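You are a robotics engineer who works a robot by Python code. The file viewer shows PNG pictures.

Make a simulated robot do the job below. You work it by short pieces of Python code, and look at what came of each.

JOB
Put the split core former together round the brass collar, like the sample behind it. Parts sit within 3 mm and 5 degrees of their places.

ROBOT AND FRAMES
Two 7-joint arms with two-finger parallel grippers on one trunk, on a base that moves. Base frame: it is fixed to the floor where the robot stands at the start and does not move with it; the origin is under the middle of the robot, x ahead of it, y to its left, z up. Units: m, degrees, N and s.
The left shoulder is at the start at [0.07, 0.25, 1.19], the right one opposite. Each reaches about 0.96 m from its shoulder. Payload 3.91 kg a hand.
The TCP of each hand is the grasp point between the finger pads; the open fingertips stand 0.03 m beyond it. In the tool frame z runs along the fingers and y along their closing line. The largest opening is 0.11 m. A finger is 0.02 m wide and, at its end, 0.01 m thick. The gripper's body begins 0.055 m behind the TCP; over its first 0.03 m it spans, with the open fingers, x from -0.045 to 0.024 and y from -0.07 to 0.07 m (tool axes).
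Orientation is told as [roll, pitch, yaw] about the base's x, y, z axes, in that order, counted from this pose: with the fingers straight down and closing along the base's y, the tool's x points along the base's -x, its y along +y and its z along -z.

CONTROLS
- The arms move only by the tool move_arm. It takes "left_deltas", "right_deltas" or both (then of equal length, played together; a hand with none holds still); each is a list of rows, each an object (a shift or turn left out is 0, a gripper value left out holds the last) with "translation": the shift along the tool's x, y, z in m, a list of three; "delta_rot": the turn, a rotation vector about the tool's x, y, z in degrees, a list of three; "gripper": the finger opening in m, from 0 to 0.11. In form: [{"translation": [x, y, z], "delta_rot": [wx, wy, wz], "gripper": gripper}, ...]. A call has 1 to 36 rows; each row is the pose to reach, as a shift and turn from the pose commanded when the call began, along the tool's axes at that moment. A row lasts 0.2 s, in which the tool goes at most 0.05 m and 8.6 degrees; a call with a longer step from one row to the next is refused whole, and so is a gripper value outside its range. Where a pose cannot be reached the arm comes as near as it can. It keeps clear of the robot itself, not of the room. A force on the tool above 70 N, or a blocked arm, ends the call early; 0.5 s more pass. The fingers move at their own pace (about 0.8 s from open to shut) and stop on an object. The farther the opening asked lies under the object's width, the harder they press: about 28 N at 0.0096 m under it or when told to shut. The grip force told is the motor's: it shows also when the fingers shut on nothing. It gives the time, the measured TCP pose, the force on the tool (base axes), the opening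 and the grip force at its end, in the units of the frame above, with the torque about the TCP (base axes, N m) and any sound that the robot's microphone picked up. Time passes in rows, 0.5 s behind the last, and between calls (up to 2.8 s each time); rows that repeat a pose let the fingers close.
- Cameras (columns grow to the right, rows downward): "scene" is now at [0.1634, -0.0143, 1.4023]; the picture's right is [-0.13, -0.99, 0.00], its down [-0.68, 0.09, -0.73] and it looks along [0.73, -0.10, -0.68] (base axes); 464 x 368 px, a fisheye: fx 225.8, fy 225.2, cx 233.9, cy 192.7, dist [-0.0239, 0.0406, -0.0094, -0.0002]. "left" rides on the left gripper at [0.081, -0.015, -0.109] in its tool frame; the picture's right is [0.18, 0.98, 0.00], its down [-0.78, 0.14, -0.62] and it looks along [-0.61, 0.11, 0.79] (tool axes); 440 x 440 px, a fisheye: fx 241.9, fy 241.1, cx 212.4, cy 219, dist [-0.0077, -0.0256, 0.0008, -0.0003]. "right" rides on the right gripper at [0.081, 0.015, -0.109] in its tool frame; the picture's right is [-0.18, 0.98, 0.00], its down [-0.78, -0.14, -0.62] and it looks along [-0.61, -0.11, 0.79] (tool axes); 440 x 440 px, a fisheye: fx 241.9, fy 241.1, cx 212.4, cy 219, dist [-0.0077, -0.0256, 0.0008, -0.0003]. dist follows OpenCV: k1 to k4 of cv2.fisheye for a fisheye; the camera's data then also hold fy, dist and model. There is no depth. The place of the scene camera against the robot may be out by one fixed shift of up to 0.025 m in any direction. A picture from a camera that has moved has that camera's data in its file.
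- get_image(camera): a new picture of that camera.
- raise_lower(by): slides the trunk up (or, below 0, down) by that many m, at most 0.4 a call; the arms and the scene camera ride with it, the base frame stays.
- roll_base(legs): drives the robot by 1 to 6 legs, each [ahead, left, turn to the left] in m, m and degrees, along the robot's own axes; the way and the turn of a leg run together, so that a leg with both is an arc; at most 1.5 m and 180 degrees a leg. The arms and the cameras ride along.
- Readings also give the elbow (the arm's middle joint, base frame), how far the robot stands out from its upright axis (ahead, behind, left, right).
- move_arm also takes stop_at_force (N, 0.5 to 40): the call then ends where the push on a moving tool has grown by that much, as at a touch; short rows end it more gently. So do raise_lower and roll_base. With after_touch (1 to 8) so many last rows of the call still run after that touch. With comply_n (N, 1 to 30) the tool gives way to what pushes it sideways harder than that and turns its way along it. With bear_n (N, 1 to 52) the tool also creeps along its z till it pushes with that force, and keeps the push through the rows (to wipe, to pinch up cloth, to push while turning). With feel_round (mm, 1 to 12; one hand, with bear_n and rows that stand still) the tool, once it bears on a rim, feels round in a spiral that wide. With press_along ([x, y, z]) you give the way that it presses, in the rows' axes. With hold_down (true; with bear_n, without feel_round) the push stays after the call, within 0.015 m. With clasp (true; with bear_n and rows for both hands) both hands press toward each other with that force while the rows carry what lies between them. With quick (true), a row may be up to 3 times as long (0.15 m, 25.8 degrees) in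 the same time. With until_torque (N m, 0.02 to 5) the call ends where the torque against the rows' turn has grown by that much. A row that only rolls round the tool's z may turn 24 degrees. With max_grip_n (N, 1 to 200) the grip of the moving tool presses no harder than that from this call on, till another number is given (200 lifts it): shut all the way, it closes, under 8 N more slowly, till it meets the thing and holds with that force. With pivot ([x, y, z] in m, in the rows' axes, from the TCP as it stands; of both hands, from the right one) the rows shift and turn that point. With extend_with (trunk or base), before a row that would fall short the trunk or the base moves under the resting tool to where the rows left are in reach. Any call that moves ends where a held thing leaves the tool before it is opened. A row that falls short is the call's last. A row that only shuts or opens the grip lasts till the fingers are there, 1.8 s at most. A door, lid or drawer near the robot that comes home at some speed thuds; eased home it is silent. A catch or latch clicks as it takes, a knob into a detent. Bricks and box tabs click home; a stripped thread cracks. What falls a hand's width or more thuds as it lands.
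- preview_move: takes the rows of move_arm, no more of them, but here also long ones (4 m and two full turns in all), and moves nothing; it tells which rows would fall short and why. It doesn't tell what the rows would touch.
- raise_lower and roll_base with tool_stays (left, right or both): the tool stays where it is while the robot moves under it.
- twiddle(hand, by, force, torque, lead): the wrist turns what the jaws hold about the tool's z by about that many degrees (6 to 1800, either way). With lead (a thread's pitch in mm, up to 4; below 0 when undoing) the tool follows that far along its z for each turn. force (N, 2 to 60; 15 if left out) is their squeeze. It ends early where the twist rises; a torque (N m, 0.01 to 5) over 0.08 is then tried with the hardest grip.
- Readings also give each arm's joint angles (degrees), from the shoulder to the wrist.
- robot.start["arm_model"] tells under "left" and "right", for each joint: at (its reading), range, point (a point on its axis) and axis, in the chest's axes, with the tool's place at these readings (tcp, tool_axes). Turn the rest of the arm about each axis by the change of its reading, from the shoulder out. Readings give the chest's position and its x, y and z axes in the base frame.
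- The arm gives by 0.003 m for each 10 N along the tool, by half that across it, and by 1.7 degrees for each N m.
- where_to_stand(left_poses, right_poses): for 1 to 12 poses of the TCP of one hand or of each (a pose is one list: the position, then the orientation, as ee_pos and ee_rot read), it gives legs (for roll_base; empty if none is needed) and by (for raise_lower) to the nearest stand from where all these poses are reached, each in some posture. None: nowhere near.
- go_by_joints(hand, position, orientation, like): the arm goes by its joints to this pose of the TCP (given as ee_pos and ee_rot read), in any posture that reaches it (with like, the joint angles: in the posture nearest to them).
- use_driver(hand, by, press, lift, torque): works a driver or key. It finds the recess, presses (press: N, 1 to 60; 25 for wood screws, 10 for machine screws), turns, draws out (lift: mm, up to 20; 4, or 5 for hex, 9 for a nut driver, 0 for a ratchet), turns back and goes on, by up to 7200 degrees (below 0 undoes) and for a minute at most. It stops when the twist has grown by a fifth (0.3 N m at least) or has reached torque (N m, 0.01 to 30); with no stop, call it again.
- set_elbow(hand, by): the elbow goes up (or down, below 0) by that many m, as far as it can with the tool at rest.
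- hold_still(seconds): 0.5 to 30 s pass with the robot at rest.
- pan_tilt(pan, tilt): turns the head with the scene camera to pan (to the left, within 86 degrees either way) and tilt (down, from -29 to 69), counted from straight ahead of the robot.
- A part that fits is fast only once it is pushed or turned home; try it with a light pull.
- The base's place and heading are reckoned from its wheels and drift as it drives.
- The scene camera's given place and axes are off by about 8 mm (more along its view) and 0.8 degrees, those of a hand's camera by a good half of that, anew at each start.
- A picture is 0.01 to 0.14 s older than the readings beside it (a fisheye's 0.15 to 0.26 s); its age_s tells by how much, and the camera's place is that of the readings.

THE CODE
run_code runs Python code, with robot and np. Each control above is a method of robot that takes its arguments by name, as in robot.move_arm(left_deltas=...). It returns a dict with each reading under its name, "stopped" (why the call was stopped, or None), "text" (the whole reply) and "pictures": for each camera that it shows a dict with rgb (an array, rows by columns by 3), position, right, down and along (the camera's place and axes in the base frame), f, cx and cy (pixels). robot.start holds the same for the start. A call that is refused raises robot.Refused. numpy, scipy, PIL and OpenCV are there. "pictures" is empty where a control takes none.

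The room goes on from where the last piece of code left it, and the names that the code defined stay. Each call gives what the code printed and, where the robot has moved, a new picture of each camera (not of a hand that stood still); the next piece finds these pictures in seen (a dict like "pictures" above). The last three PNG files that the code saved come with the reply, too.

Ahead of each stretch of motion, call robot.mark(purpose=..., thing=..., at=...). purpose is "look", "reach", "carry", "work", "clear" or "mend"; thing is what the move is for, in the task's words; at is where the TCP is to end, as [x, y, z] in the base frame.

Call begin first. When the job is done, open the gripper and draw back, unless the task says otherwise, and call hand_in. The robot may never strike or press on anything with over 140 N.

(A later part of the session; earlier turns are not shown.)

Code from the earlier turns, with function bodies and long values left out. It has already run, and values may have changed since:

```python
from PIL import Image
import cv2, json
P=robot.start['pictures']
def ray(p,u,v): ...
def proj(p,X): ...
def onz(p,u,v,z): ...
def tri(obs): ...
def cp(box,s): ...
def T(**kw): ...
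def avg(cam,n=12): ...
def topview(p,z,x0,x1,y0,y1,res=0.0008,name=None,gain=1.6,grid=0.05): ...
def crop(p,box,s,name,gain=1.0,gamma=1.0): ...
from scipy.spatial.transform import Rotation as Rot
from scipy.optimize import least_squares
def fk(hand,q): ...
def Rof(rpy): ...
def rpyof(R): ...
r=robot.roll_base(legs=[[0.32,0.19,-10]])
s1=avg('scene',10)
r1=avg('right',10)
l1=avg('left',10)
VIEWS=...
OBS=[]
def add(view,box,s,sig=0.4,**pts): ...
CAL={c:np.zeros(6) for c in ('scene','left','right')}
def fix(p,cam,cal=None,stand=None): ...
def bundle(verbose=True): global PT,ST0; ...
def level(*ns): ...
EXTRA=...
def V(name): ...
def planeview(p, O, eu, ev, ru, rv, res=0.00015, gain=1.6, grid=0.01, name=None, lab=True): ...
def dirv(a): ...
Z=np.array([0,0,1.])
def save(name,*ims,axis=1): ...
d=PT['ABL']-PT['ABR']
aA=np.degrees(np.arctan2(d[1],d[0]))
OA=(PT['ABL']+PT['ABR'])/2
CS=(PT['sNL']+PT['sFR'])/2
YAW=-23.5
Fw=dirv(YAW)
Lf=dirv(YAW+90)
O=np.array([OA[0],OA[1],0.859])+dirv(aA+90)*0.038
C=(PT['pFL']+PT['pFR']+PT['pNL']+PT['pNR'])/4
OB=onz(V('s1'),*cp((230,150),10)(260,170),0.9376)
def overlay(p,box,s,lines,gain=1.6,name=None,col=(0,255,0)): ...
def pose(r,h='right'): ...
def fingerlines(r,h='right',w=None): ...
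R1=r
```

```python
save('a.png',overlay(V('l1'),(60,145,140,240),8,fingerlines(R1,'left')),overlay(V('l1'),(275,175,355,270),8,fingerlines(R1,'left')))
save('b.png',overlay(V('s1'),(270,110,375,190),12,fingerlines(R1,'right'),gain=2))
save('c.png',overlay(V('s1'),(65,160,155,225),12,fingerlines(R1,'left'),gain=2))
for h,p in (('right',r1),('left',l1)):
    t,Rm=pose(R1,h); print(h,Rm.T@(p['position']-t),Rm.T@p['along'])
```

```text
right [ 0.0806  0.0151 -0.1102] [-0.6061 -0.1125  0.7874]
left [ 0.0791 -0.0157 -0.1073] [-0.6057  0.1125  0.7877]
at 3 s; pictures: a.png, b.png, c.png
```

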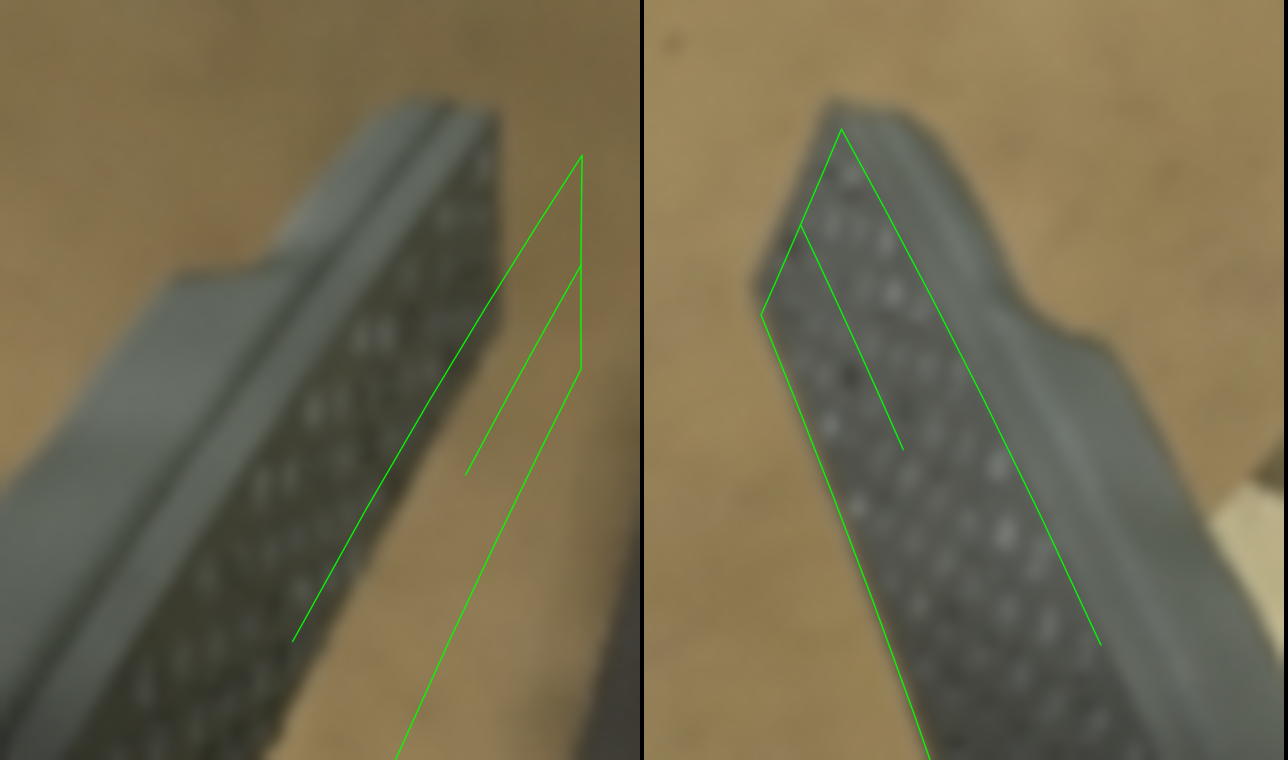

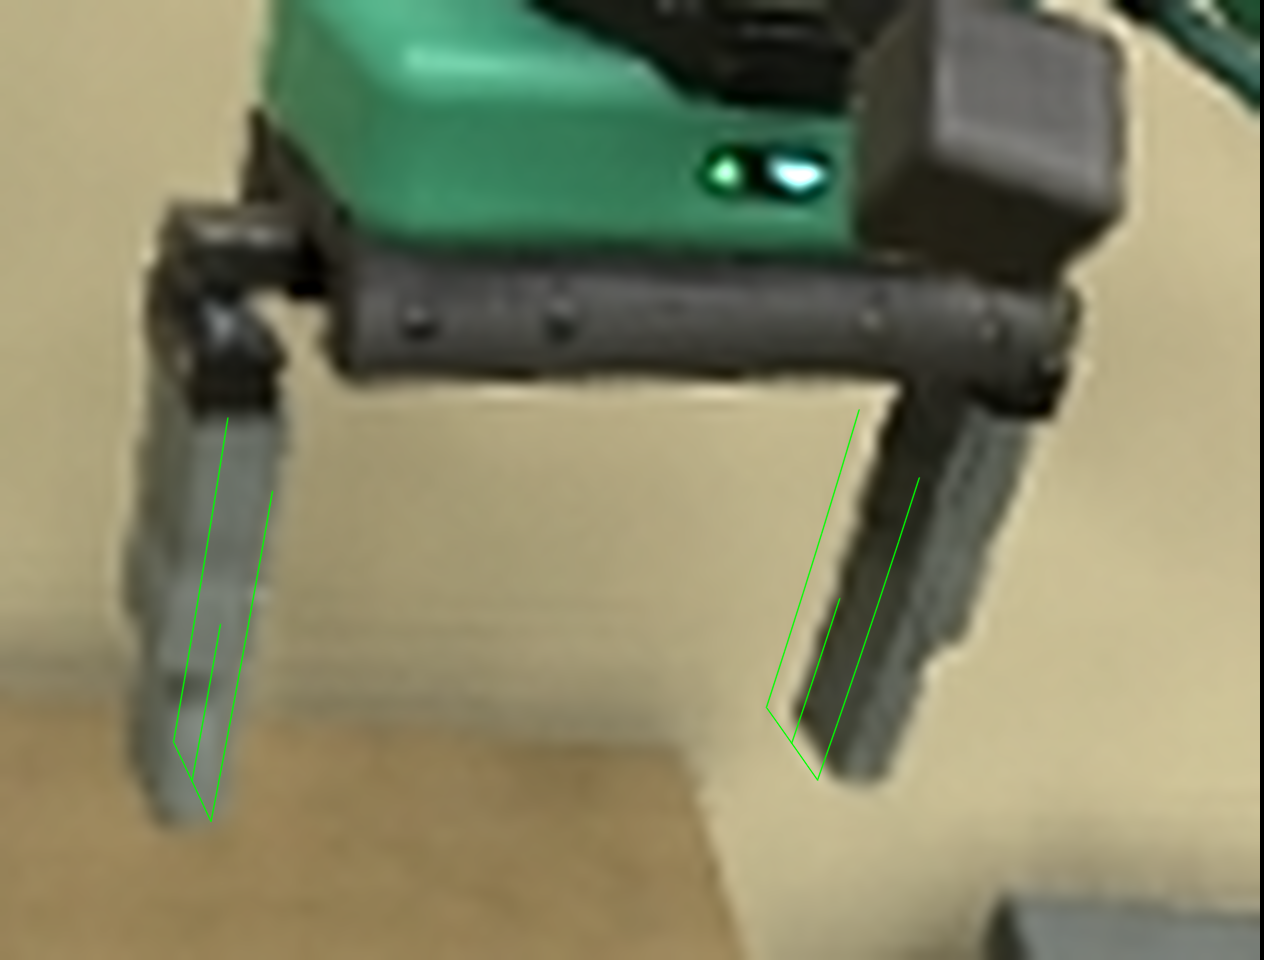

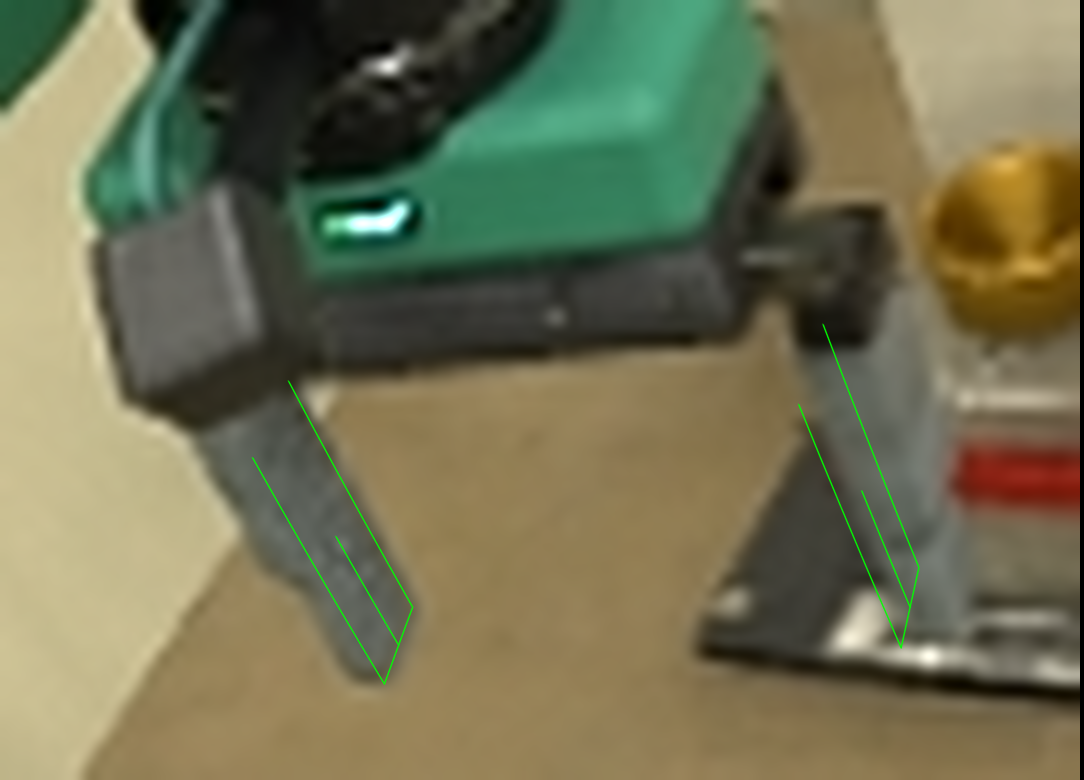

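```python
MOUNT={}
for h in ('right','left'):
    t,Rm=pose(robot.start,h); p=P[h]
    print(h,Rm.T@(p['position']-t),Rm.T@p['right'],Rm.T@p['down'],Rm.T@p['along'])
    A=Rm.T@np.array([p['right'],p['down'],p['along']]).T; U,_,Vt=np.linalg.svd(A)
    MOUNT[h]=(Rm.T@(p['position']-t),U@Vt)
def tcp_of(p,h):
    A=np.array([p['right'],p['down'],p['along']],float).T; U,_,Vt=np.linalg.svd(A); A=U@Vt
    Rm=A@MOUNT[h][1].T; return np.array(p['position'])-Rm@MOUNT[h][0],Rm
for h,p in (('right',r1),('left',l1)):
    t,Rm=tcp_of(p,h); print(h,t,rpyof(Rm),R1[h+'_ee_pos'],R1[h+'_ee_rot'], seen[h]['position'],p['position'])
print(robot.get_image(camera='right')['text'])
```

```text
right [ 0.0812  0.0151 -0.1085] [-0.1792  0.9838  0.0013] [-0.7753 -0.1404 -0.6158] [-0.6057 -0.1114  0.788 ]
left [ 0.0799 -0.0151 -0.1087] [0.1773 0.9842 0.0009] [-0.7758  0.1403 -0.6153] [-0.6056  0.1084  0.7884]
right [ 0.7509 -0.1134  1.1949] [  0.0201   0.1639 -10.2937] [0.7503, -0.1131, 1.1932] [0.1, 0.2, -10.3] [ 0.674  -0.0841  1.3037] [ 0.674  -0.0841  1.3037]
left [0.8473 0.2855 1.1064] [ -0.0289   0.1736 -10.3382] [0.8466, 0.2856, 1.1078] [-0.2, 0.2, -10.5] [0.7664 0.2849 1.2154] [0.7664 0.2849 1.2154]
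taken
at 3 s; pictures: none, as the robot has not moved
```

```python
MSAMP={'right':[],'left':[]}
def msample(r,h,p):
    t,Rm=pose(r,h); A=Rm.T@np.array([p['right'],p['down'],p['along']]).T
    MSAMP[h].append((Rm.T@(p['position']-t),A))
    My=np.diag([1,-1,1.]); Mx=np.diag([-1,1,1.])
    L=MSAMP['right']+[(My@a,My@b@Mx) for a,b in MSAMP['left']]
    pos=np.mean([a for a,b in L]+[np.array([.081,.015,-.109])]*4,0); U,_,Vt=np.linalg.svd(np.mean([b for a,b in L],0))
    MOUNT['right']=(pos,U@Vt); MOUNT['left']=(My@pos,My@U@Vt@Mx)
for h in ('right','left'):
    msample(robot.start,h,P[h]); msample(R1,h,{'right':r1,'left':l1}[h])
print(MOUNT)
FOBS=[]   # view, hand view (for pose), hand, sx, sy, opening, u, v, sigma
def addf(view,hv,h,w,box,s,sig,pts):
    f=cp(box,s)
    for (sx,sy),v in pts.items(): FOBS.append((view,hv,h,sx,sy,w,*f(*v),sig))
addf('r1','r1','right',.11,(70,165),8,.6,{(1,-1):(457,120),(-1,-1):(530,300)})
addf('r1','r1','right',.11,(280,140),8,.6,{(1,1):(113,106),(-1,1):(114,302)})
addf('l1','l1','left',.11,(60,145),8,.7,{(1,-1):(500,106),(-1,-1):(501,328)})
addf('l1','l1','left',.11,(275,175),8,.7,{(1,1):(187,98),(-1,1):(106,290)})
addf('s1','r1','right',.11,(270,110),12,.7,{(-1,-1):(793,714),(1,-1):(840,783),(1,1):(215,826)})
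addf('s1','l1','left',.11,(65,160),12,.7,{(-1,1):(418,610),(1,1):(388,686)})
FP=np.array([0.01,0.0,0.03])
def bundle(verbose=True,show=None):
    global PT,ST0,FP,SD
    names=sorted({o[1] for o in OBS if sum(1 for x in OBS if x[1]==o[1])>1})
    X0=[tri([(fix(VIEWS[o[0]][0],VIEWS[o[0]][1]),o[2],o[3]) for o in OBS if o[1]==n])[0] for n in names]
    cams=['scene','left','right']; idx={n:i for i,n in enumerate(names)}
    byv={v:[o for o in OBS if o[0]==v and o[1] in idx] for v in VIEWS}
    TP={(o[1],o[2]):tcp_of(VIEWS[o[1]][0],o[2]) for o in FOBS}
    def res(x,detail=False):
        cal={c:x[6*i:6*i+6] for i,c in enumerate(cams)}; st=x[18:21]; fp=x[21:24]; X=x[24:].reshape(-1,3); out=[]; det={}; Q={}
        for v,os_ in byv.items():
            p,c,s=VIEWS[v]; q=Q[v]=fix(p,c,cal[c],st if s==0 else None)
            if not os_: continue
            e=proj(q,X[[idx[o[1]] for o in os_]])-np.array([o[2:4] for o in os_])
            if detail: det[v]={o[1]:np.round(k,1).tolist() for o,k in zip(os_,e) if np.abs(k).max()>0.7}
            out.append((e/np.array([o[4] for o in os_])[:,None]).ravel())
        det['f']=[]
        for v,hv,h,sx,sy,w,u,vv,sg in FOBS:
            t,Rm=TP[hv,h]; e=proj(Q[v],t+Rm@np.array([sx*fp[0],sy*(w/2+fp[1]),fp[2]]))-[u,vv]; out.append(e/sg)
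            if detail: det['f'].append(np.round(e,1).tolist())
        out+= [cal['scene']/np.array([.013]*3+[.009]*3),cal['left']/np.array([.003,.003,.005]+[.006]*3),cal['right']/np.array([.003,.003,.005]+[.006]*3),st/np.array([.01,.01,.01]),(fp-[.01,0,.03])/np.array([.001,.001,.003])]
        D={n:X[i] for n,i in idx.items()}
        for f in EXTRA: out.append(np.atleast_1d(f(D)))
        return det if detail else np.concatenate(out)
    x0=np.concatenate([CAL[c] for c in cams]+[ST0,FP,np.ravel(X0)])
    s=least_squares(res,x0,x_scale=0.001,loss='soft_l1',f_scale=2)
    for i,c in enumerate(cams): CAL[c]=s.x[6*i:6*i+6]
    ST0=s.x[18:21]; FP=s.x[21:24]; PT={n:s.x[24+3*i:27+3*i] for n,i in idx.items()}
    cov=np.linalg.inv(s.jac.T@s.jac); sd=np.sqrt(np.diag(cov))
    if verbose:
        print('cost',s.cost,len(s.fun)); print(CAL,ST0,FP); print(res(s.x,True))
        for n,i in idx.items():
            if show is None or n in show: print(n,PT[n],sd[24+3*i:27+3*i])
bundle(show=['ABL','ABR','disc','d1','fun','pNR','pFL','lFR'])
```

```text
{'right': (array([ 0.0806,  0.0151, -0.1088]), array([[-0.1789, -0.7753, -0.6058],
       [ 0.9839, -0.1402, -0.1112],
       [ 0.0012, -0.6159,  0.7878]])), 'left': (array([ 0.0806, -0.0151, -0.1088]), array([[ 0.1789, -0.7753, -0.6058],
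       [ 0.9839,  0.1402,  0.1112],
       [-0.0012, -0.6159,  0.7878]]))}
cost 27.235251856987155 219
{'scene': array([-0.0113, -0.007 , -0.0193, -0.0048, -0.0076, -0.008 ]), 'left': array([ 0.0019,  0.0001,  0.011 , -0.0019, -0.0003, -0.0024]), 'right': array([ 0.0011,  0.006 ,  0.0033, -0.0026,  0.0022, -0.0013])} [-0.0022 -0.      0.0011] [0.0097 0.0013 0.0305]
{'s0': {'pNL': [0.1, -1.0]}, 'r0': {}, 'l0': {}, 's1': {}, 'r1': {}, 'l1': {'fFL': [-0.4, -0.7]}, 'f': [[-0.0, -0.1], [0.1, 0.0], [-0.1, -0.4], [0.1, 0.8], [-0.1, 0.8], [0.1, -0.3], [-0.1, 0.1], [0.1, -0.5], [-0.1, -0.1], [0.1, 0.1], [0.3, -0.1], [-0.2, 0.2], [-0.0, 0.1]]}
ABL [ 0.8648 -0.2336  0.9279] [0.0028 0.0022 0.005 ]
ABR [ 0.7891 -0.3022  0.9279] [0.0021 0.003  0.005 ]
d1 [0.5962 0.0185 0.8486] [0.0012 0.001  0.003 ]
disc [0.772  0.1946 0.871 ] [0.0012 0.0007 0.0029]
fun [ 0.8661 -0.0913  0.8811] [0.0016 0.001  0.0032]
lFR [0.6921 0.1628 0.8611] [0.0012 0.0008 0.0029]
pFL [0.8772 0.2554 0.8645] [0.0013 0.0008 0.0029]
pNR [0.6662 0.1329 0.8646] [0.0011 0.0008 0.0029]
at 3 s; pictures: none, as the robot has not moved
```

```python
from scipy.spatial.transform import Slerp
CMD={'right':tcp_of(r1,'right'),'left':tcp_of(l1,'left')}
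def Ry_(yaw): return Rof([0,0,yaw])
def dense(p0,R0_,wps,blend=0.04):
    Pp=[np.array(p0,float)]+[np.array(w[0],float) for w in wps]
    Rs=[R0_]+[Ry_(w[1]) if np.isscalar(w[1]) else w[1] for w in wps]
    rv=[Rot.from_matrix(x@R0_.T).as_rotvec() for x in Rs]
    S=[np.concatenate([a,b]) for a,b in zip(Pp,rv)]
    pts=[S[0]]
    for i in range(1,len(S)-1):
        a,b,c=S[i-1],S[i],S[i+1]
        bl=wps[i-1][2] if len(wps[i-1])>2 else blend
        fa=min(0.5 if i>1 else 0.9,bl/max(np.linalg.norm((b-a)[:3]),1e-6)); fc=min(0.5 if i<len(S)-2 else 0.9,bl/max(np.linalg.norm((c-b)[:3]),1e-6))
        A=b+(a-b)*fa; Cc=b+(c-b)*fc
        pts+=list(np.linspace(pts[-1],A,20)[1:])
        for t in np.linspace(0,1,20)[1:]: pts.append((1-t)**2*A+2*t*(1-t)*b+t*t*Cc)
    pts+=list(np.linspace(pts[-1],S[-1],20)[1:])
    return np.array(pts)
def plan(h,wps,v=0.042,w=7.6,blend=0.04,n=None,grip=None,gspan=(0,1),ease=True):
    p0,Rc=CMD[h]; D=dense(p0,Rc,wps,blend); d=np.diff(D,axis=0)
    c=np.maximum(np.linalg.norm(d[:,:3],axis=1)/v,np.degrees(np.linalg.norm(d[:,3:],axis=1))/w)+1e-9
    s=np.concatenate([[0],np.cumsum(c)]); tot=s[-1]
    for N in range(n or 1,80):
        k=np.arange(N)
        sp=np.minimum(1,np.minimum((k+1)/2.5,(N-k)/3.0)) if ease else np.ones(N)
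        if sp.sum()>=tot or n: break
    u=np.cumsum(sp)/sp.sum()*tot
    Q=np.stack([np.interp(u,s,D[:,j]) for j in range(6)],1); rows=[]
    for i,q in enumerate(Q):
        Ri=Rot.from_rotvec(q[3:]).as_matrix()@Rc
        row={'translation':(Rc.T@(q[:3]-p0)).tolist(),'delta_rot':np.degrees(Rot.from_matrix(Rc.T@Ri).as_rotvec()).tolist()}
        if grip is not None and (i+1)/N>=gspan[0]: row['gripper']=float(grip)
        rows.append(row)
    return rows
def endpose(h,row):
    p0,Rc=CMD[h]; return p0+Rc@np.array(row.get('translation',[0,0,0])),Rc@Rot.from_rotvec(np.radians(row.get('delta_rot',[0,0,0]))).as_matrix()
def go(right=None,left=None,**kw):
    global LAST
    a={}
    if right: a['right_deltas']=right
    if left: a['left_deltas']=left
    r=robot.move_arm(**a,**kw); LAST=r
    for h,rows in (('right',right),('left',left)):
        if not rows: continue
        CMD[h]=endpose(h,rows[-1])
        pic=r['pictures'].get(h)
        m=tcp_of(pic,h) if pic else pose(r,h)
        if pic: msample(r,h,pic)
        print(h,'t',r['t'],'cmd',CMD[h][0],rpyof(CMD[h][1]).round(2),'meas',m[0],rpyof(m[1]).round(2),'F',r[h+'_ft_force'],'T',r[h+'_wrist_torque'],'w',r[h+'_gripper_width'],r[h+'_grasp_force'],'q',r[h+'_joint angles'])
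        if r['stopped']: CMD[h]=m
    extra=[l for l in r['text'].split('\n') if not l.startswith(('t:','left_','right_','trunk','robot x','stands','chest','head'))]
    print('stopped:',r['stopped'],extra)
    return r
d=PT['ABL']-PT['ABR']; aA=np.degrees(np.arctan2(d[1],d[0])); OA=(PT['ABL']+PT['ABR'])/2
C=(PT['pFL']+PT['pFR']+PT['pNL']+PT['pNR'])/4
gA=OA+dirv(aA+90)*0.015; print(aA,gA,C)
yA=aA-90
rowsR=plan('right',[([gA[0],gA[1],1.06],yA+3),([gA[0],gA[1],0.99],yA)])
print(len(rowsR)); print(robot.preview_move(right_deltas=rowsR)['text'])
def longrows(h,wps):
    p0,Rc=CMD[h]
    return [{'translation':(Rc.T@(np.array(p)-p0)).tolist(),'delta_rot':np.degrees(Rot.from_matrix(Rc.T@Ry_(y)).as_rotvec()).tolist()} for p,y in wps]
pl=C+Lf*0.053
print(robot.preview_move(right_deltas=longrows('right',[([gA[0],gA[1],0.93],yA),([gA[0],gA[1],1.0],yA),([0.77,0,1.0],10),([0.77,0.1,1.0],40),([0.78,0.16,1.0],60),([pl[0],pl[1],1.0],66.5)]))['text'])
```

```text
42.22792749201057 [ 0.8169 -0.2568  0.9279] [0.7717 0.1942 0.8645]
9
every row is in reach
right hand would fall short: row 6 (row 6: the arm would meet the other arm; short by 0.047 m and 3.0 degrees; the last pose is in reach with the trunk moved by 0.15 m; with extend_with the robot looks for a place from which the rows are in reach)
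at 3 s; pictures: scene
```

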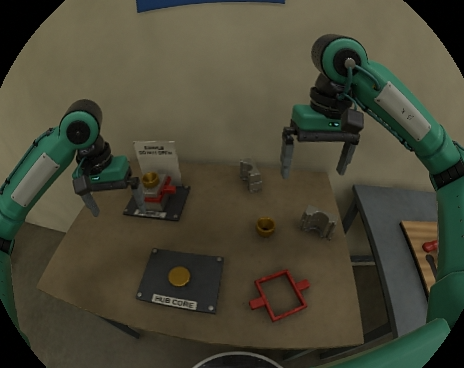

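```python
LP=[0.80,0.47,1.06]
wr=[([gA[0],gA[1],0.93],yA),([gA[0],gA[1],1.0],yA),([0.77,0,1.0],10),([0.77,0.1,1.0],40),([0.78,0.16,1.0],60),([pl[0],pl[1],1.0],66.5),([pl[0],pl[1],0.94],66.5)]
print(robot.preview_move(right_deltas=longrows('right',wr),left_deltas=longrows('left',[(LP,-20)]*len(wr)))['text'])
```

```text
every row is in reach
at 3 s; pictures: scene
```

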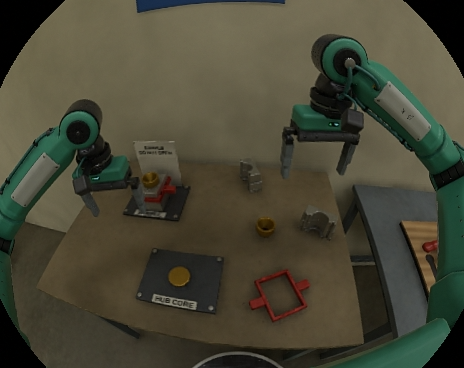

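```python
rowsR=plan('right',[([gA[0],gA[1],1.05],yA+3,0.08),([gA[0],gA[1],0.985],yA)])
rowsL=plan('left',[(LP,-20)],n=len(rowsR))
robot.mark(purpose='reach',thing='first half of the former',at=[float(gA[0]),float(gA[1]),0.985])
r=go(right=rowsR,left=rowsL)
```

```text
right t 5.6 cmd [ 0.8169 -0.2568  0.985 ] [  0.    -0.   -47.77] meas [ 0.8148 -0.2582  0.9841] [  0.    0.  -47.7] F [0.4, -1.0, 0.0] T [0.04, -0.01, -0.04] w 0.11 0.0 q [87.8, 60.0, -89.1, 108.2, -91.5, 89.3, -94.3]
left t 5.6 cmd [0.8  0.47 1.06] [ -0.   0. -20.] meas [0.7965 0.4679 1.0621] [  0.1  -0.1 -19.8] F [-0.1, 0.5, -0.3] T [0.0, -0.02, -0.01] w 0.1103 0.0 q [77.2, 82.2, -64.6, 129.9, 96.6, -100.7, 38.5]
stopped: None ["left joints allow a turn about the tool's z of: [210.0, -130.0]", "right joints allow a turn about the tool's z of: [260.0, -70.0]"]
at 6 s; pictures: scene, right, left
```

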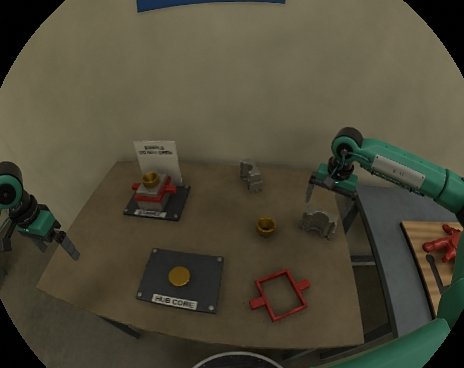

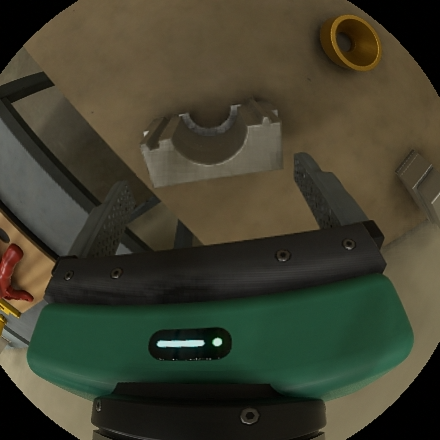

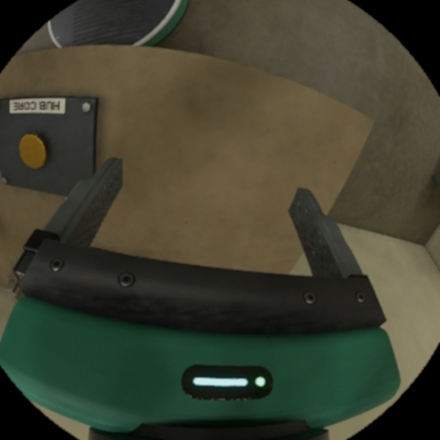

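```python
r2=avg('right',6); s2=avg('scene',6); l2=avg('left',6)
VIEWS.update(r2=(r2,'right',1),s2=(s2,'scene',1),l2=(l2,'left',1))
print(tcp_of(r2,'right')[0],rpyof(tcp_of(r2,'right')[1]),r['right_ee_pos'],s2['position'],s1['position'],r['robot x, y, heading'],r['chest position'])
crop(r2,(130,85,295,200),8,'a.png',1.7)
crop(r2,(310,5,440,235),5,'b.png',1.7)
crop(l2,(0,85,110,205),8,'c.png',1.7)
```

```text
[ 0.8154 -0.257   0.9849] [  0.0041   0.1331 -47.7005] [0.8148, -0.2582, 0.9841] [0.4866 0.1167 1.4017] [0.4885 0.1165 1.4021] [0.3305, 0.1606, -10.3] [0.3323, 0.1589, 1.1882]
at 6 s; pictures: a.png, b.png, c.png
```

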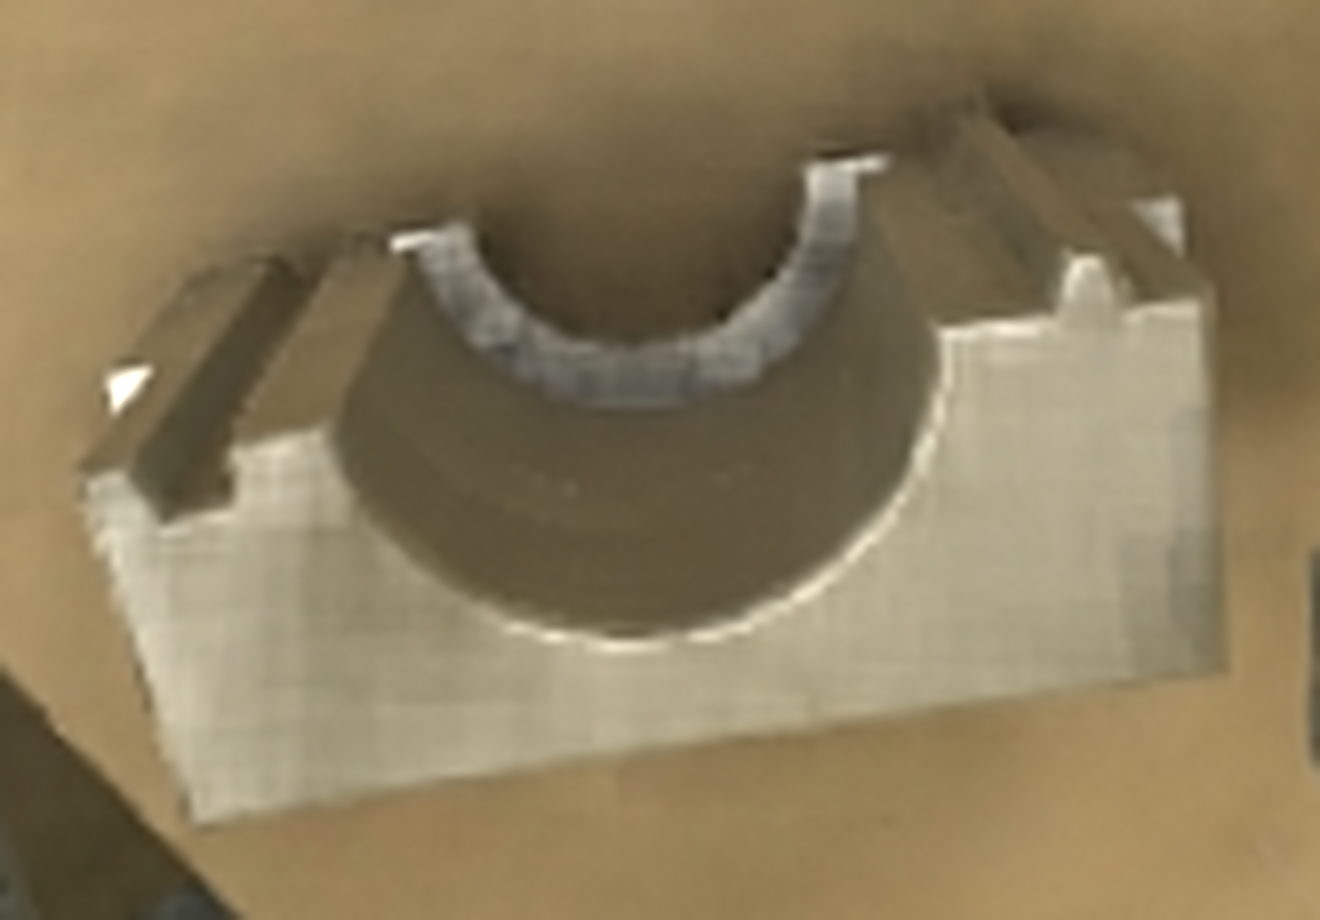

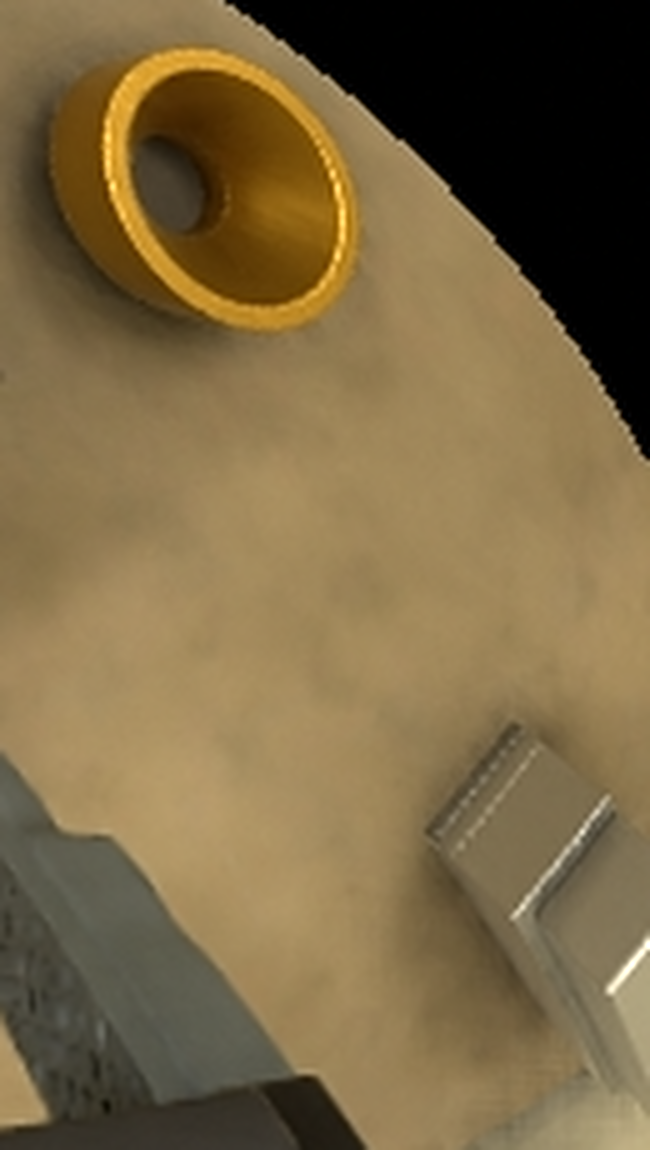

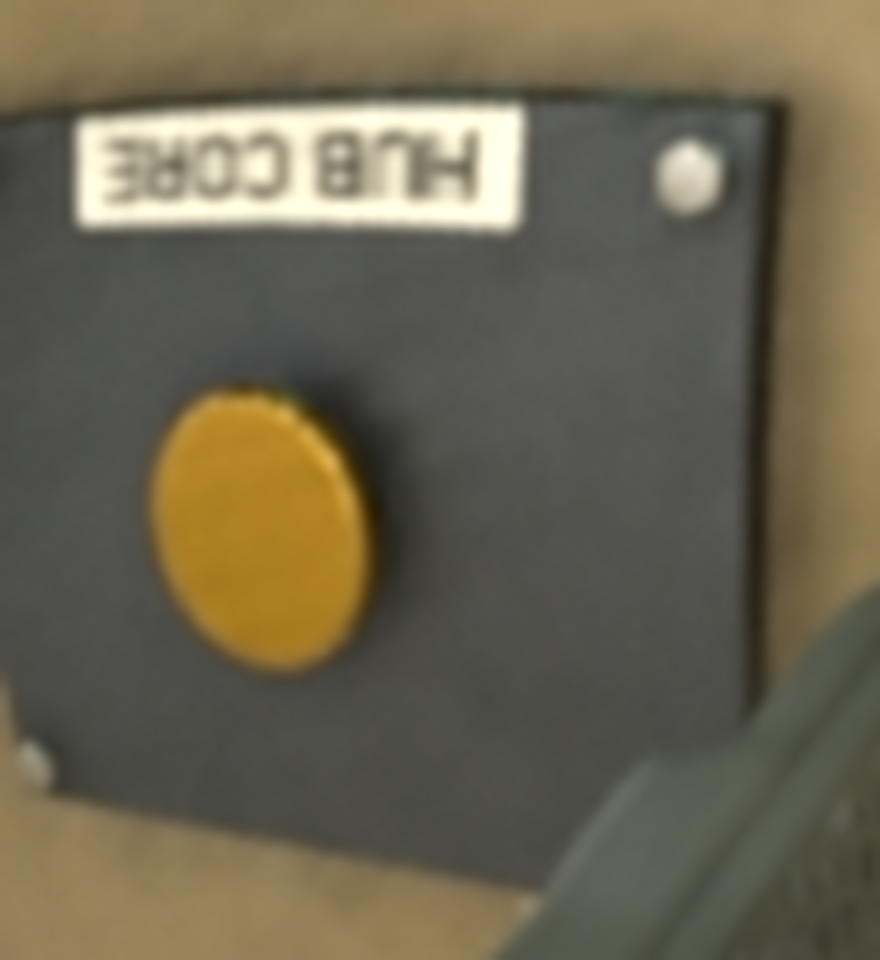

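```python
def rim_center(view,c0,rad,tol=0.004,chan=lambda a:a[...,0]-a[...,2],n=72,sector=None,sign=-1):
    p=V(view); img=chan(np.asarray(p['rgb'],np.float32)).astype(np.float32); c=np.array(c0,float)
    for it in range(3):
        th=np.radians(np.linspace(0,360,n,endpoint=False) if sector is None else np.linspace(*sector,n)); rs=np.linspace(rad-tol,rad+tol,81)
        X=c+rs[None,:,None]*np.stack([np.cos(th),np.sin(th),0*th],-1)[:,None,:]
        uv=proj(p,X).astype(np.float32); pr=cv2.remap(img,uv[...,0],uv[...,1],cv2.INTER_CUBIC)
        gr=cv2.GaussianBlur(np.gradient(pr,axis=1),(9,1),2)*sign; k=gr.argmax(1); E=X[np.arange(len(th)),k]
        s=least_squares(lambda x:(np.hypot(E[:,0]-x[0],E[:,1]-x[1])-x[2])/0.0003,[c[0],c[1],rad],loss='cauchy',x_scale=0.001)
        c[:2]=s.x[:2]; rad=s.x[2]
    return c,rad,np.median(np.abs(s.fun))*0.0003
add('r2',(130,85),8,0.4,ABR=(193,828),ABL=(1229,672),AbR=(328,432),AbL=(941,328))
add('r1',(110,125),13,0.5,AbR=(378,397),AbL=(745,548))
add('l2',(0,85),8,pNL=(689,178),pFR=(35,765),lNR=(76,120),lFR=(78,228),lNL=(525,102),lFL=(522,233))
def setobs(view,name,X,sig=0.3):
    OBS[:]=[o for o in OBS if not(o[0]==view and o[1]==name)]
    OBS.append((view,name,*proj(V(view),X),sig))
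for v in ('r1','l1','l2','s1'):
    c,rad,e=rim_center(v,PT['disc'],0.03); print(v,c,rad,e); setobs(v,'disc',c)
for v in ('r1','r2'):
    c,rad,e=rim_center(v,PT['fun'],0.028,chan=lambda a:a[...,0]*1.0-a[...,2]); print(v,c,rad,e); setobs(v,'fun',c)
EXTRA[3]=level('ABL','ABR','AbL','AbR')
bundle(show=['ABL','ABR','AbL','AbR','disc','d1','fun','pNR','pFL','lFR'])
d=PT['ABL']-PT['ABR']; aA=np.degrees(np.arctan2(d[1],d[0])); OA=(PT['ABL']+PT['ABR'])/2
print(aA,np.linalg.norm(d),OA)
planeview(V('r2'),OA,dirv(aA),dirv(aA+90),(-.065,.065),(-.01,.06),res=0.0001,gain=1.7,name='a.png')
```

```text
r1 [0.7722 0.1951 0.871 ] 0.029682502467897293 0.0006812912394444144
l1 [0.7718 0.1941 0.871 ] 0.02974562210310323 0.0003814193458324174
l2 [0.7691 0.1914 0.871 ] 0.03057090342086728 0.0007128822691096251
s1 [0.7721 0.1951 0.871 ] 0.029969808268455418 0.0007020290140240994
r1 [ 0.8669 -0.0916  0.8811] 0.030485500903138712 0.0003876489614238008
r2 [ 0.8685 -0.0861  0.8811] 0.030680701389803396 0.0002465461298201948
cost 55.426183827668154 249
{'scene': array([-0.0067, -0.0072, -0.0179, -0.0057, -0.0167, -0.0117]), 'left': array([ 0.0009,  0.0007,  0.0111,  0.0036,  0.0076, -0.0074]), 'right': array([ 0.0001,  0.0054,  0.0053, -0.0035,  0.0093, -0.0053])} [-0.0006 -0.0037  0.0021] [0.0096 0.001  0.0308]
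{'s0': {'pNL': [0.1, -0.7]}, 'r0': {}, 'l0': {}, 's1': {}, 'r1': {'fun': [0.7, -0.2]}, 'l1': {'fun': [-1.0, -0.1], 'fFL': [-0.5, -1.0]}, 'r2': {}, 'l2': {'lNL': [0.0, 1.0]}, 'f': [[-0.6, -0.5], [-0.6, -0.1], [0.4, -0.0], [0.3, 1.3], [0.6, 0.2], [0.5, -0.8], [-0.9, 0.6], [-0.8, -0.2], [0.1, 0.2], [0.3, 0.4], [0.2, 0.1], [0.0, -0.3], [0.2, -0.5]]}
ABL [ 0.8638 -0.2301  0.9318] [0.0011 0.0007 0.0031]
ABR [ 0.7892 -0.2984  0.9318] [0.0005 0.0013 0.0031]
AbL [ 0.8211 -0.2189  0.9318] [0.0007 0.0006 0.0031]
AbR [ 0.7816 -0.2552  0.9318] [0.0005 0.0009 0.0031]
d1 [0.5971 0.0173 0.8487] [0.0008 0.0007 0.0028]
disc [0.7707 0.1944 0.8719] [0.0008 0.0005 0.0026]
fun [ 0.8663 -0.0888  0.8835] [0.0008 0.0007 0.0027]
lFR [0.6914 0.1619 0.8611] [0.0008 0.0006 0.0025]
pFL [0.8759 0.2564 0.8643] [0.001  0.0007 0.0026]
pNR [0.666  0.1319 0.8644] [0.0008 0.0006 0.0026]
42.47000308866424 0.10115174629957484 [ 0.8265 -0.2642  0.9318]
at 6 s; pictures: a.png
```

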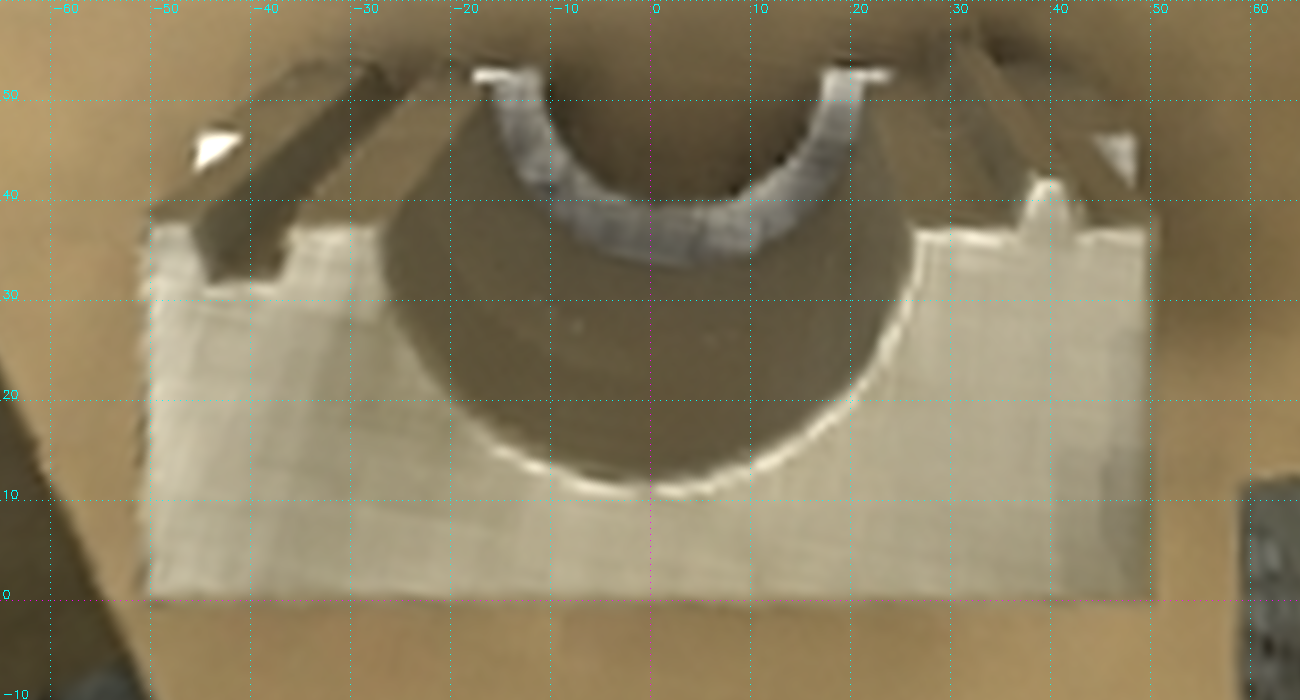

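```python
VE={}
def V(name):
    p,c,s=VIEWS[name]; return fixv(p,c,CAL[c],ST0 if s==0 else None,VE.get(name,np.zeros(6)))
def fixv(p,c,cal,st,ve):
    q=fix(p,c,cal,st)
    if np.any(ve):
        o=tcp_of(p,c)[0] if c!='scene' else q['position']; Rv=Rot.from_rotvec(ve[3:]).as_matrix()
        q['position']=o+Rv@(q['position']-o)+ve[:3]
        for k in ('right','down','along'): q[k]=Rv@q[k]
    return q
def tcpV(name):
    p,c,s=VIEWS[name]; t,Rm=tcp_of(p,c); ve=VE.get(name,np.zeros(6))
    return t+ve[:3],Rot.from_rotvec(ve[3:]).as_matrix()@Rm
def bundle(verbose=True,show=None,sp=0.0008,sr=0.0015):
    global PT,ST0,FP
    names=sorted({o[1] for o in OBS if sum(1 for x in OBS if x[1]==o[1])>1})
    X0=[tri([(V(o[0]),o[2],o[3]) for o in OBS if o[1]==n])[0] for n in names]
    cams=['scene','left','right']; idx={n:i for i,n in enumerate(names)}
    byv={v:[o for o in OBS if o[0]==v and o[1] in idx] for v in VIEWS}
    vs=[v for v in VIEWS if byv[v]]; nv=len(vs); b=24+6*nv
    TP={(o[1],o[2]):tcp_of(VIEWS[o[1]][0],o[2]) for o in FOBS}
    def res(x,detail=False):
        cal={c:x[6*i:6*i+6] for i,c in enumerate(cams)}; st=x[18:21]; fp=x[21:24]; ve={v:x[24+6*i:30+6*i] for i,v in enumerate(vs)}; X=x[b:].reshape(-1,3); out=[]; det={}; Q={}
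        for v in vs:
            os_=byv[v]; p,c,s=VIEWS[v]; q=Q[v]=fixv(p,c,cal[c],st if s==0 else None,ve[v]+1e-12)
            e=proj(q,X[[idx[o[1]] for o in os_]])-np.array([o[2:4] for o in os_])
            if detail: det[v]={o[1]:np.round(k,1).tolist() for o,k in zip(os_,e) if np.abs(k).max()>0.7}
            out.append((e/np.array([o[4] for o in os_])[:,None]).ravel()); out.append(ve[v]/np.array([sp]*3+[sr]*3))
        det['f']=[]
        for v,hv,h,sx,sy,w,u,vv,sg in FOBS:
            t,Rm=TP[hv,h]; t=t+ve[hv][:3]; Rm=Rot.from_rotvec(ve[hv][3:]).as_matrix()@Rm
            e=proj(Q[v],t+Rm@np.array([sx*fp[0],sy*(w/2+fp[1]),fp[2]]))-[u,vv]; out.append(e/sg)
            if detail: det['f'].append(np.round(e,1).tolist())
        out+= [cal['scene']/np.array([.013]*3+[.009]*3),cal['left']/np.array([.003,.003,.005]+[.006]*3),cal['right']/np.array([.003,.003,.005]+[.006]*3),st/np.array([.01,.01,.01]),(fp-[.01,0,.03])/np.array([.001,.001,.003])]
        D={n:X[i] for n,i in idx.items()}
        for f in EXTRA: out.append(np.atleast_1d(f(D)))
        return det if detail else np.concatenate(out)
    x0=np.concatenate([CAL[c] for c in cams]+[ST0,FP]+[VE.get(v,np.zeros(6)) for v in vs]+[np.ravel(X0)])
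    s=least_squares(res,x0,x_scale=0.001,loss='soft_l1',f_scale=2,max_nfev=25)
    for i,c in enumerate(cams): CAL[c]=s.x[6*i:6*i+6]
    for i,v in enumerate(vs): VE[v]=s.x[24+6*i:30+6*i]
    ST0=s.x[18:21]; FP=s.x[21:24]; PT={n:s.x[b+3*i:b+3+3*i] for n,i in idx.items()}
    cov=np.linalg.inv(s.jac.T@s.jac); sd=np.sqrt(np.diag(cov))
    if verbose:
        print('cost',s.cost,len(s.fun)); print(CAL,ST0,FP); print(res(s.x,True)); print({v:(VE[v]*1000).round(1).tolist() for v in vs})
        for n,i in idx.items():
            if show is None or n in show: print(n,PT[n],sd[b+3*i:b+3+3*i])
import time; t0=time.time()
bundle(show=['ABL','ABR','AbL','AbR','disc','d1','fun','pNR','pFL','lFR']); print(time.time()-t0)
d=PT['ABL']-PT['ABR']; aA=np.degrees(np.arctan2(d[1],d[0])); OA=(PT['ABL']+PT['ABR'])/2
print(aA,np.linalg.norm(d),OA)
t,Rm=tcpV('r2'); print('tcp rel',(t-OA)@dirv(aA),(t-OA)@dirv(aA+90),(t-OA)[2])
planeview(V('r2'),OA+dirv(aA+90)*0.0375,-dirv(aA),Z,(-.065,.065),(-.09,.01),res=0.00012,gain=2,name='a.png')
save('b.png',*[planeview(V(v),PT['fun'],dirv(-90),dirv(0),(-.045,.045),(-.045,.045),res=0.00025,gain=1.6) for v in ('r1','r2','s1','l1')])
```

```text
cost 36.21492046102002 297
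{'scene': array([-0.0102, -0.0069, -0.0181, -0.0033, -0.0106, -0.0088]), 'left': array([ 0.0016, -0.0001,  0.0116, -0.0042,  0.0018, -0.0047]), 'right': array([ 0.0005,  0.0056,  0.0045, -0.0049,  0.0056, -0.0017])} [-0.0019 -0.0012  0.0012] [0.0096 0.0009 0.03  ]
{'s0': {'pNL': [0.1, -0.8]}, 'r0': {}, 'l0': {}, 's1': {}, 'r1': {}, 'l1': {'fFL': [-0.5, -0.7]}, 'r2': {}, 'l2': {}, 'f': [[-0.2, -0.2], [-0.0, 0.1], [0.1, -0.3], [0.2, 1.0], [0.1, 0.5], [0.3, -0.6], [-0.2, 0.2], [-0.1, -0.4], [-0.0, 0.1], [0.2, 0.2], [0.5, 0.0], [-0.3, 0.1], [-0.1, -0.1]]}
{'s0': [0.1, 0.0, 0.0, 0.2, -0.2, -0.1], 'r0': [-0.0, -0.1, 0.1, 0.1, -0.1, -0.3], 'l0': [-0.1, 0.1, -0.0, -0.1, 0.0, 0.4], 's1': [-0.1, 0.0, 0.0, -0.2, 0.3, 0.4], 'r1': [-0.1, 0.7, 0.1, 0.3, 0.3, 0.8], 'l1': [-0.9, -0.1, 1.0, -0.4, 0.5, -0.9], 'r2': [-0.0, -0.3, -0.9, -0.4, 0.1, 0.1], 'l2': [1.3, -0.3, -0.2, 0.2, -0.9, 0.8]}
ABL [ 0.8638 -0.2307  0.9318] [0.0015 0.0011 0.0033]
ABR [ 0.7889 -0.2987  0.9318] [0.001  0.0016 0.0033]
AbL [ 0.8211 -0.2192  0.9318] [0.0011 0.001  0.0033]
AbR [ 0.7815 -0.2554  0.9318] [0.0009 0.0012 0.0033]
d1 [0.5976 0.0184 0.8492] [0.0011 0.001  0.0029]
disc [0.7719 0.1944 0.8734] [0.0011 0.0008 0.0028]
fun [ 0.8665 -0.0897  0.884 ] [0.0011 0.0009 0.0028]
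lFR [0.6927 0.1625 0.8621] [0.0011 0.0009 0.0027]
pFL [0.877  0.2554 0.8658] [0.0013 0.0009 0.0028]
pNR [0.6668 0.1327 0.8658] [0.0011 0.0009 0.0027]
4.824429512023926
42.22232259852267 0.10124977037514934 [ 0.8264 -0.2647  0.9318]
tcp rel -0.0032013579832686403 0.01283929113565032 0.052173525216353656
at 6 s; pictures: a.png, b.png
```

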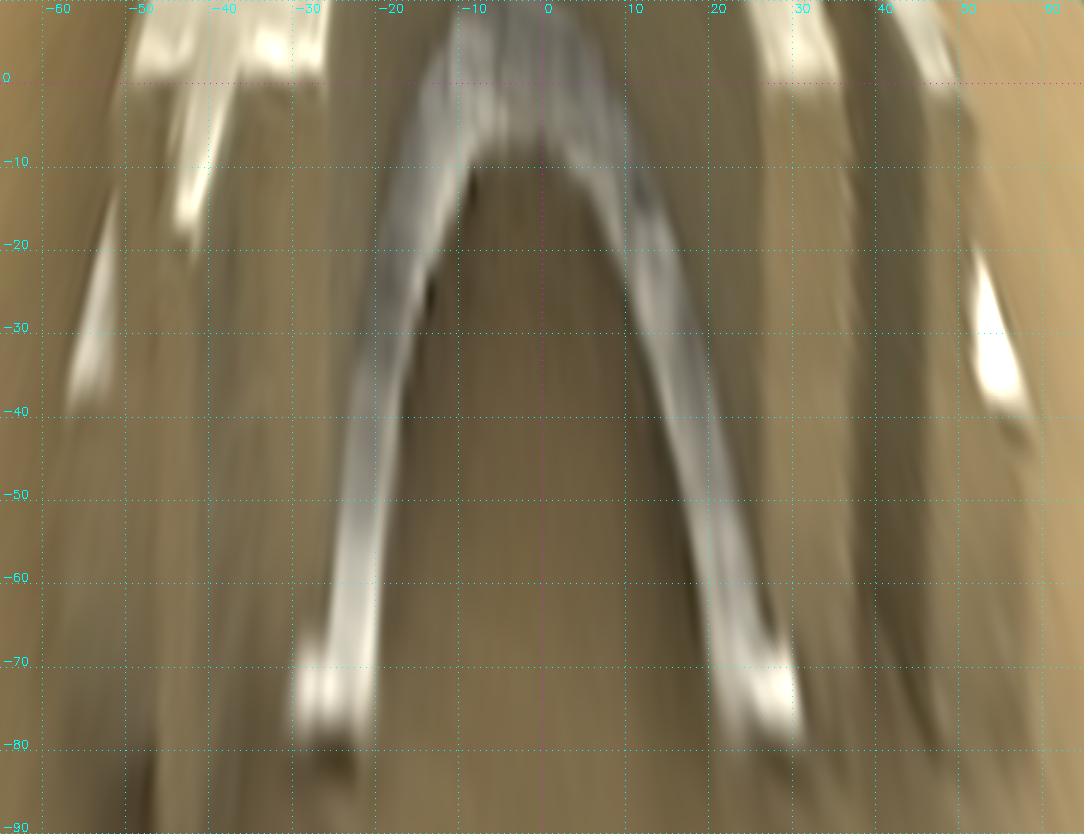

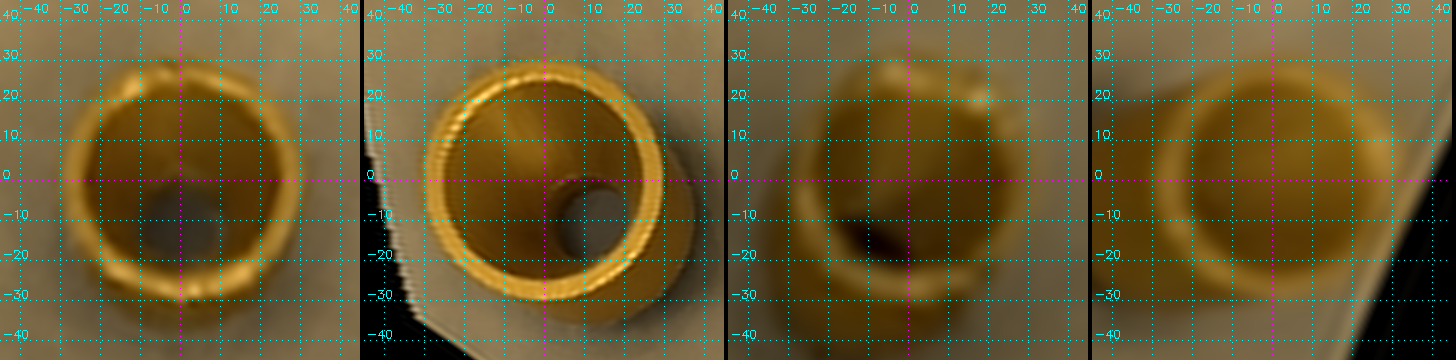

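```python
def tgt(view,X,h='right'):
    # commanded position that brings the true TCP to X, by the error seen in this view
    return CMD[h][0]+(np.array(X)-tcpV(view)[0])
G=OA+dirv(aA)*-0.0005+dirv(aA+90)*0.015
g=tgt('r2',G); yA=aA-90
rows=plan('right',[(g+[0,0,0.036],yA,0.01),(g,yA)],v=0.02)
rows+= [dict(rows[-1],gripper=0.088)]
robot.mark(purpose='reach',thing='first half of the former',at=G.tolist())
r=go(right=rows)
```

```text
right t 7.5 cmd [ 0.8174 -0.2534  0.9328] [  0.     0.   -47.78] meas [ 0.8153 -0.2519  0.9328] [ -0.1   0.1 -47.7] F [-0.1, 1.1, 0.3] T [0.1, 0.14, 0.01] w 0.1039 28.0 q [82.9, 59.1, -90.8, 107.7, -95.6, 84.5, -93.7]
stopped: None ["right joints allow a turn about the tool's z of: [260.0, -70.0]"]
at 8 s; pictures: scene, right
```

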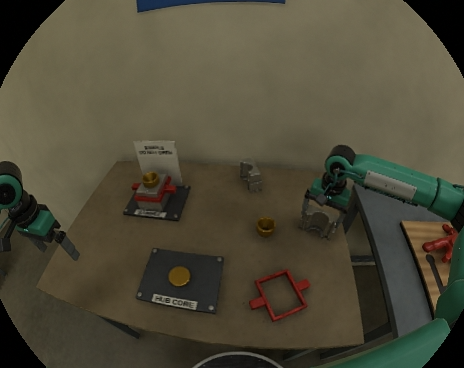

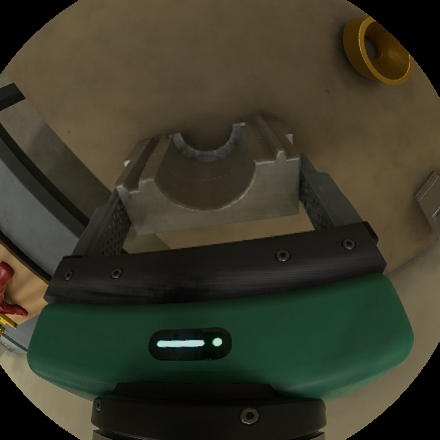

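```python
r3=avg('right',6); VIEWS.update(r3=(r3,'right',1))
print(tcp_of(r3,'right')[0],rpyof(tcp_of(r3,'right')[1]))
crop(r3,(100,100,320,250),6,'a.png',1.9)
crop(r3,(330,5,440,100),8,'b.png',1.7)
```

```text
[ 0.8135 -0.2535  0.9332] [ -0.1234   0.0434 -47.6929]
at 8 s; pictures: a.png, b.png
```

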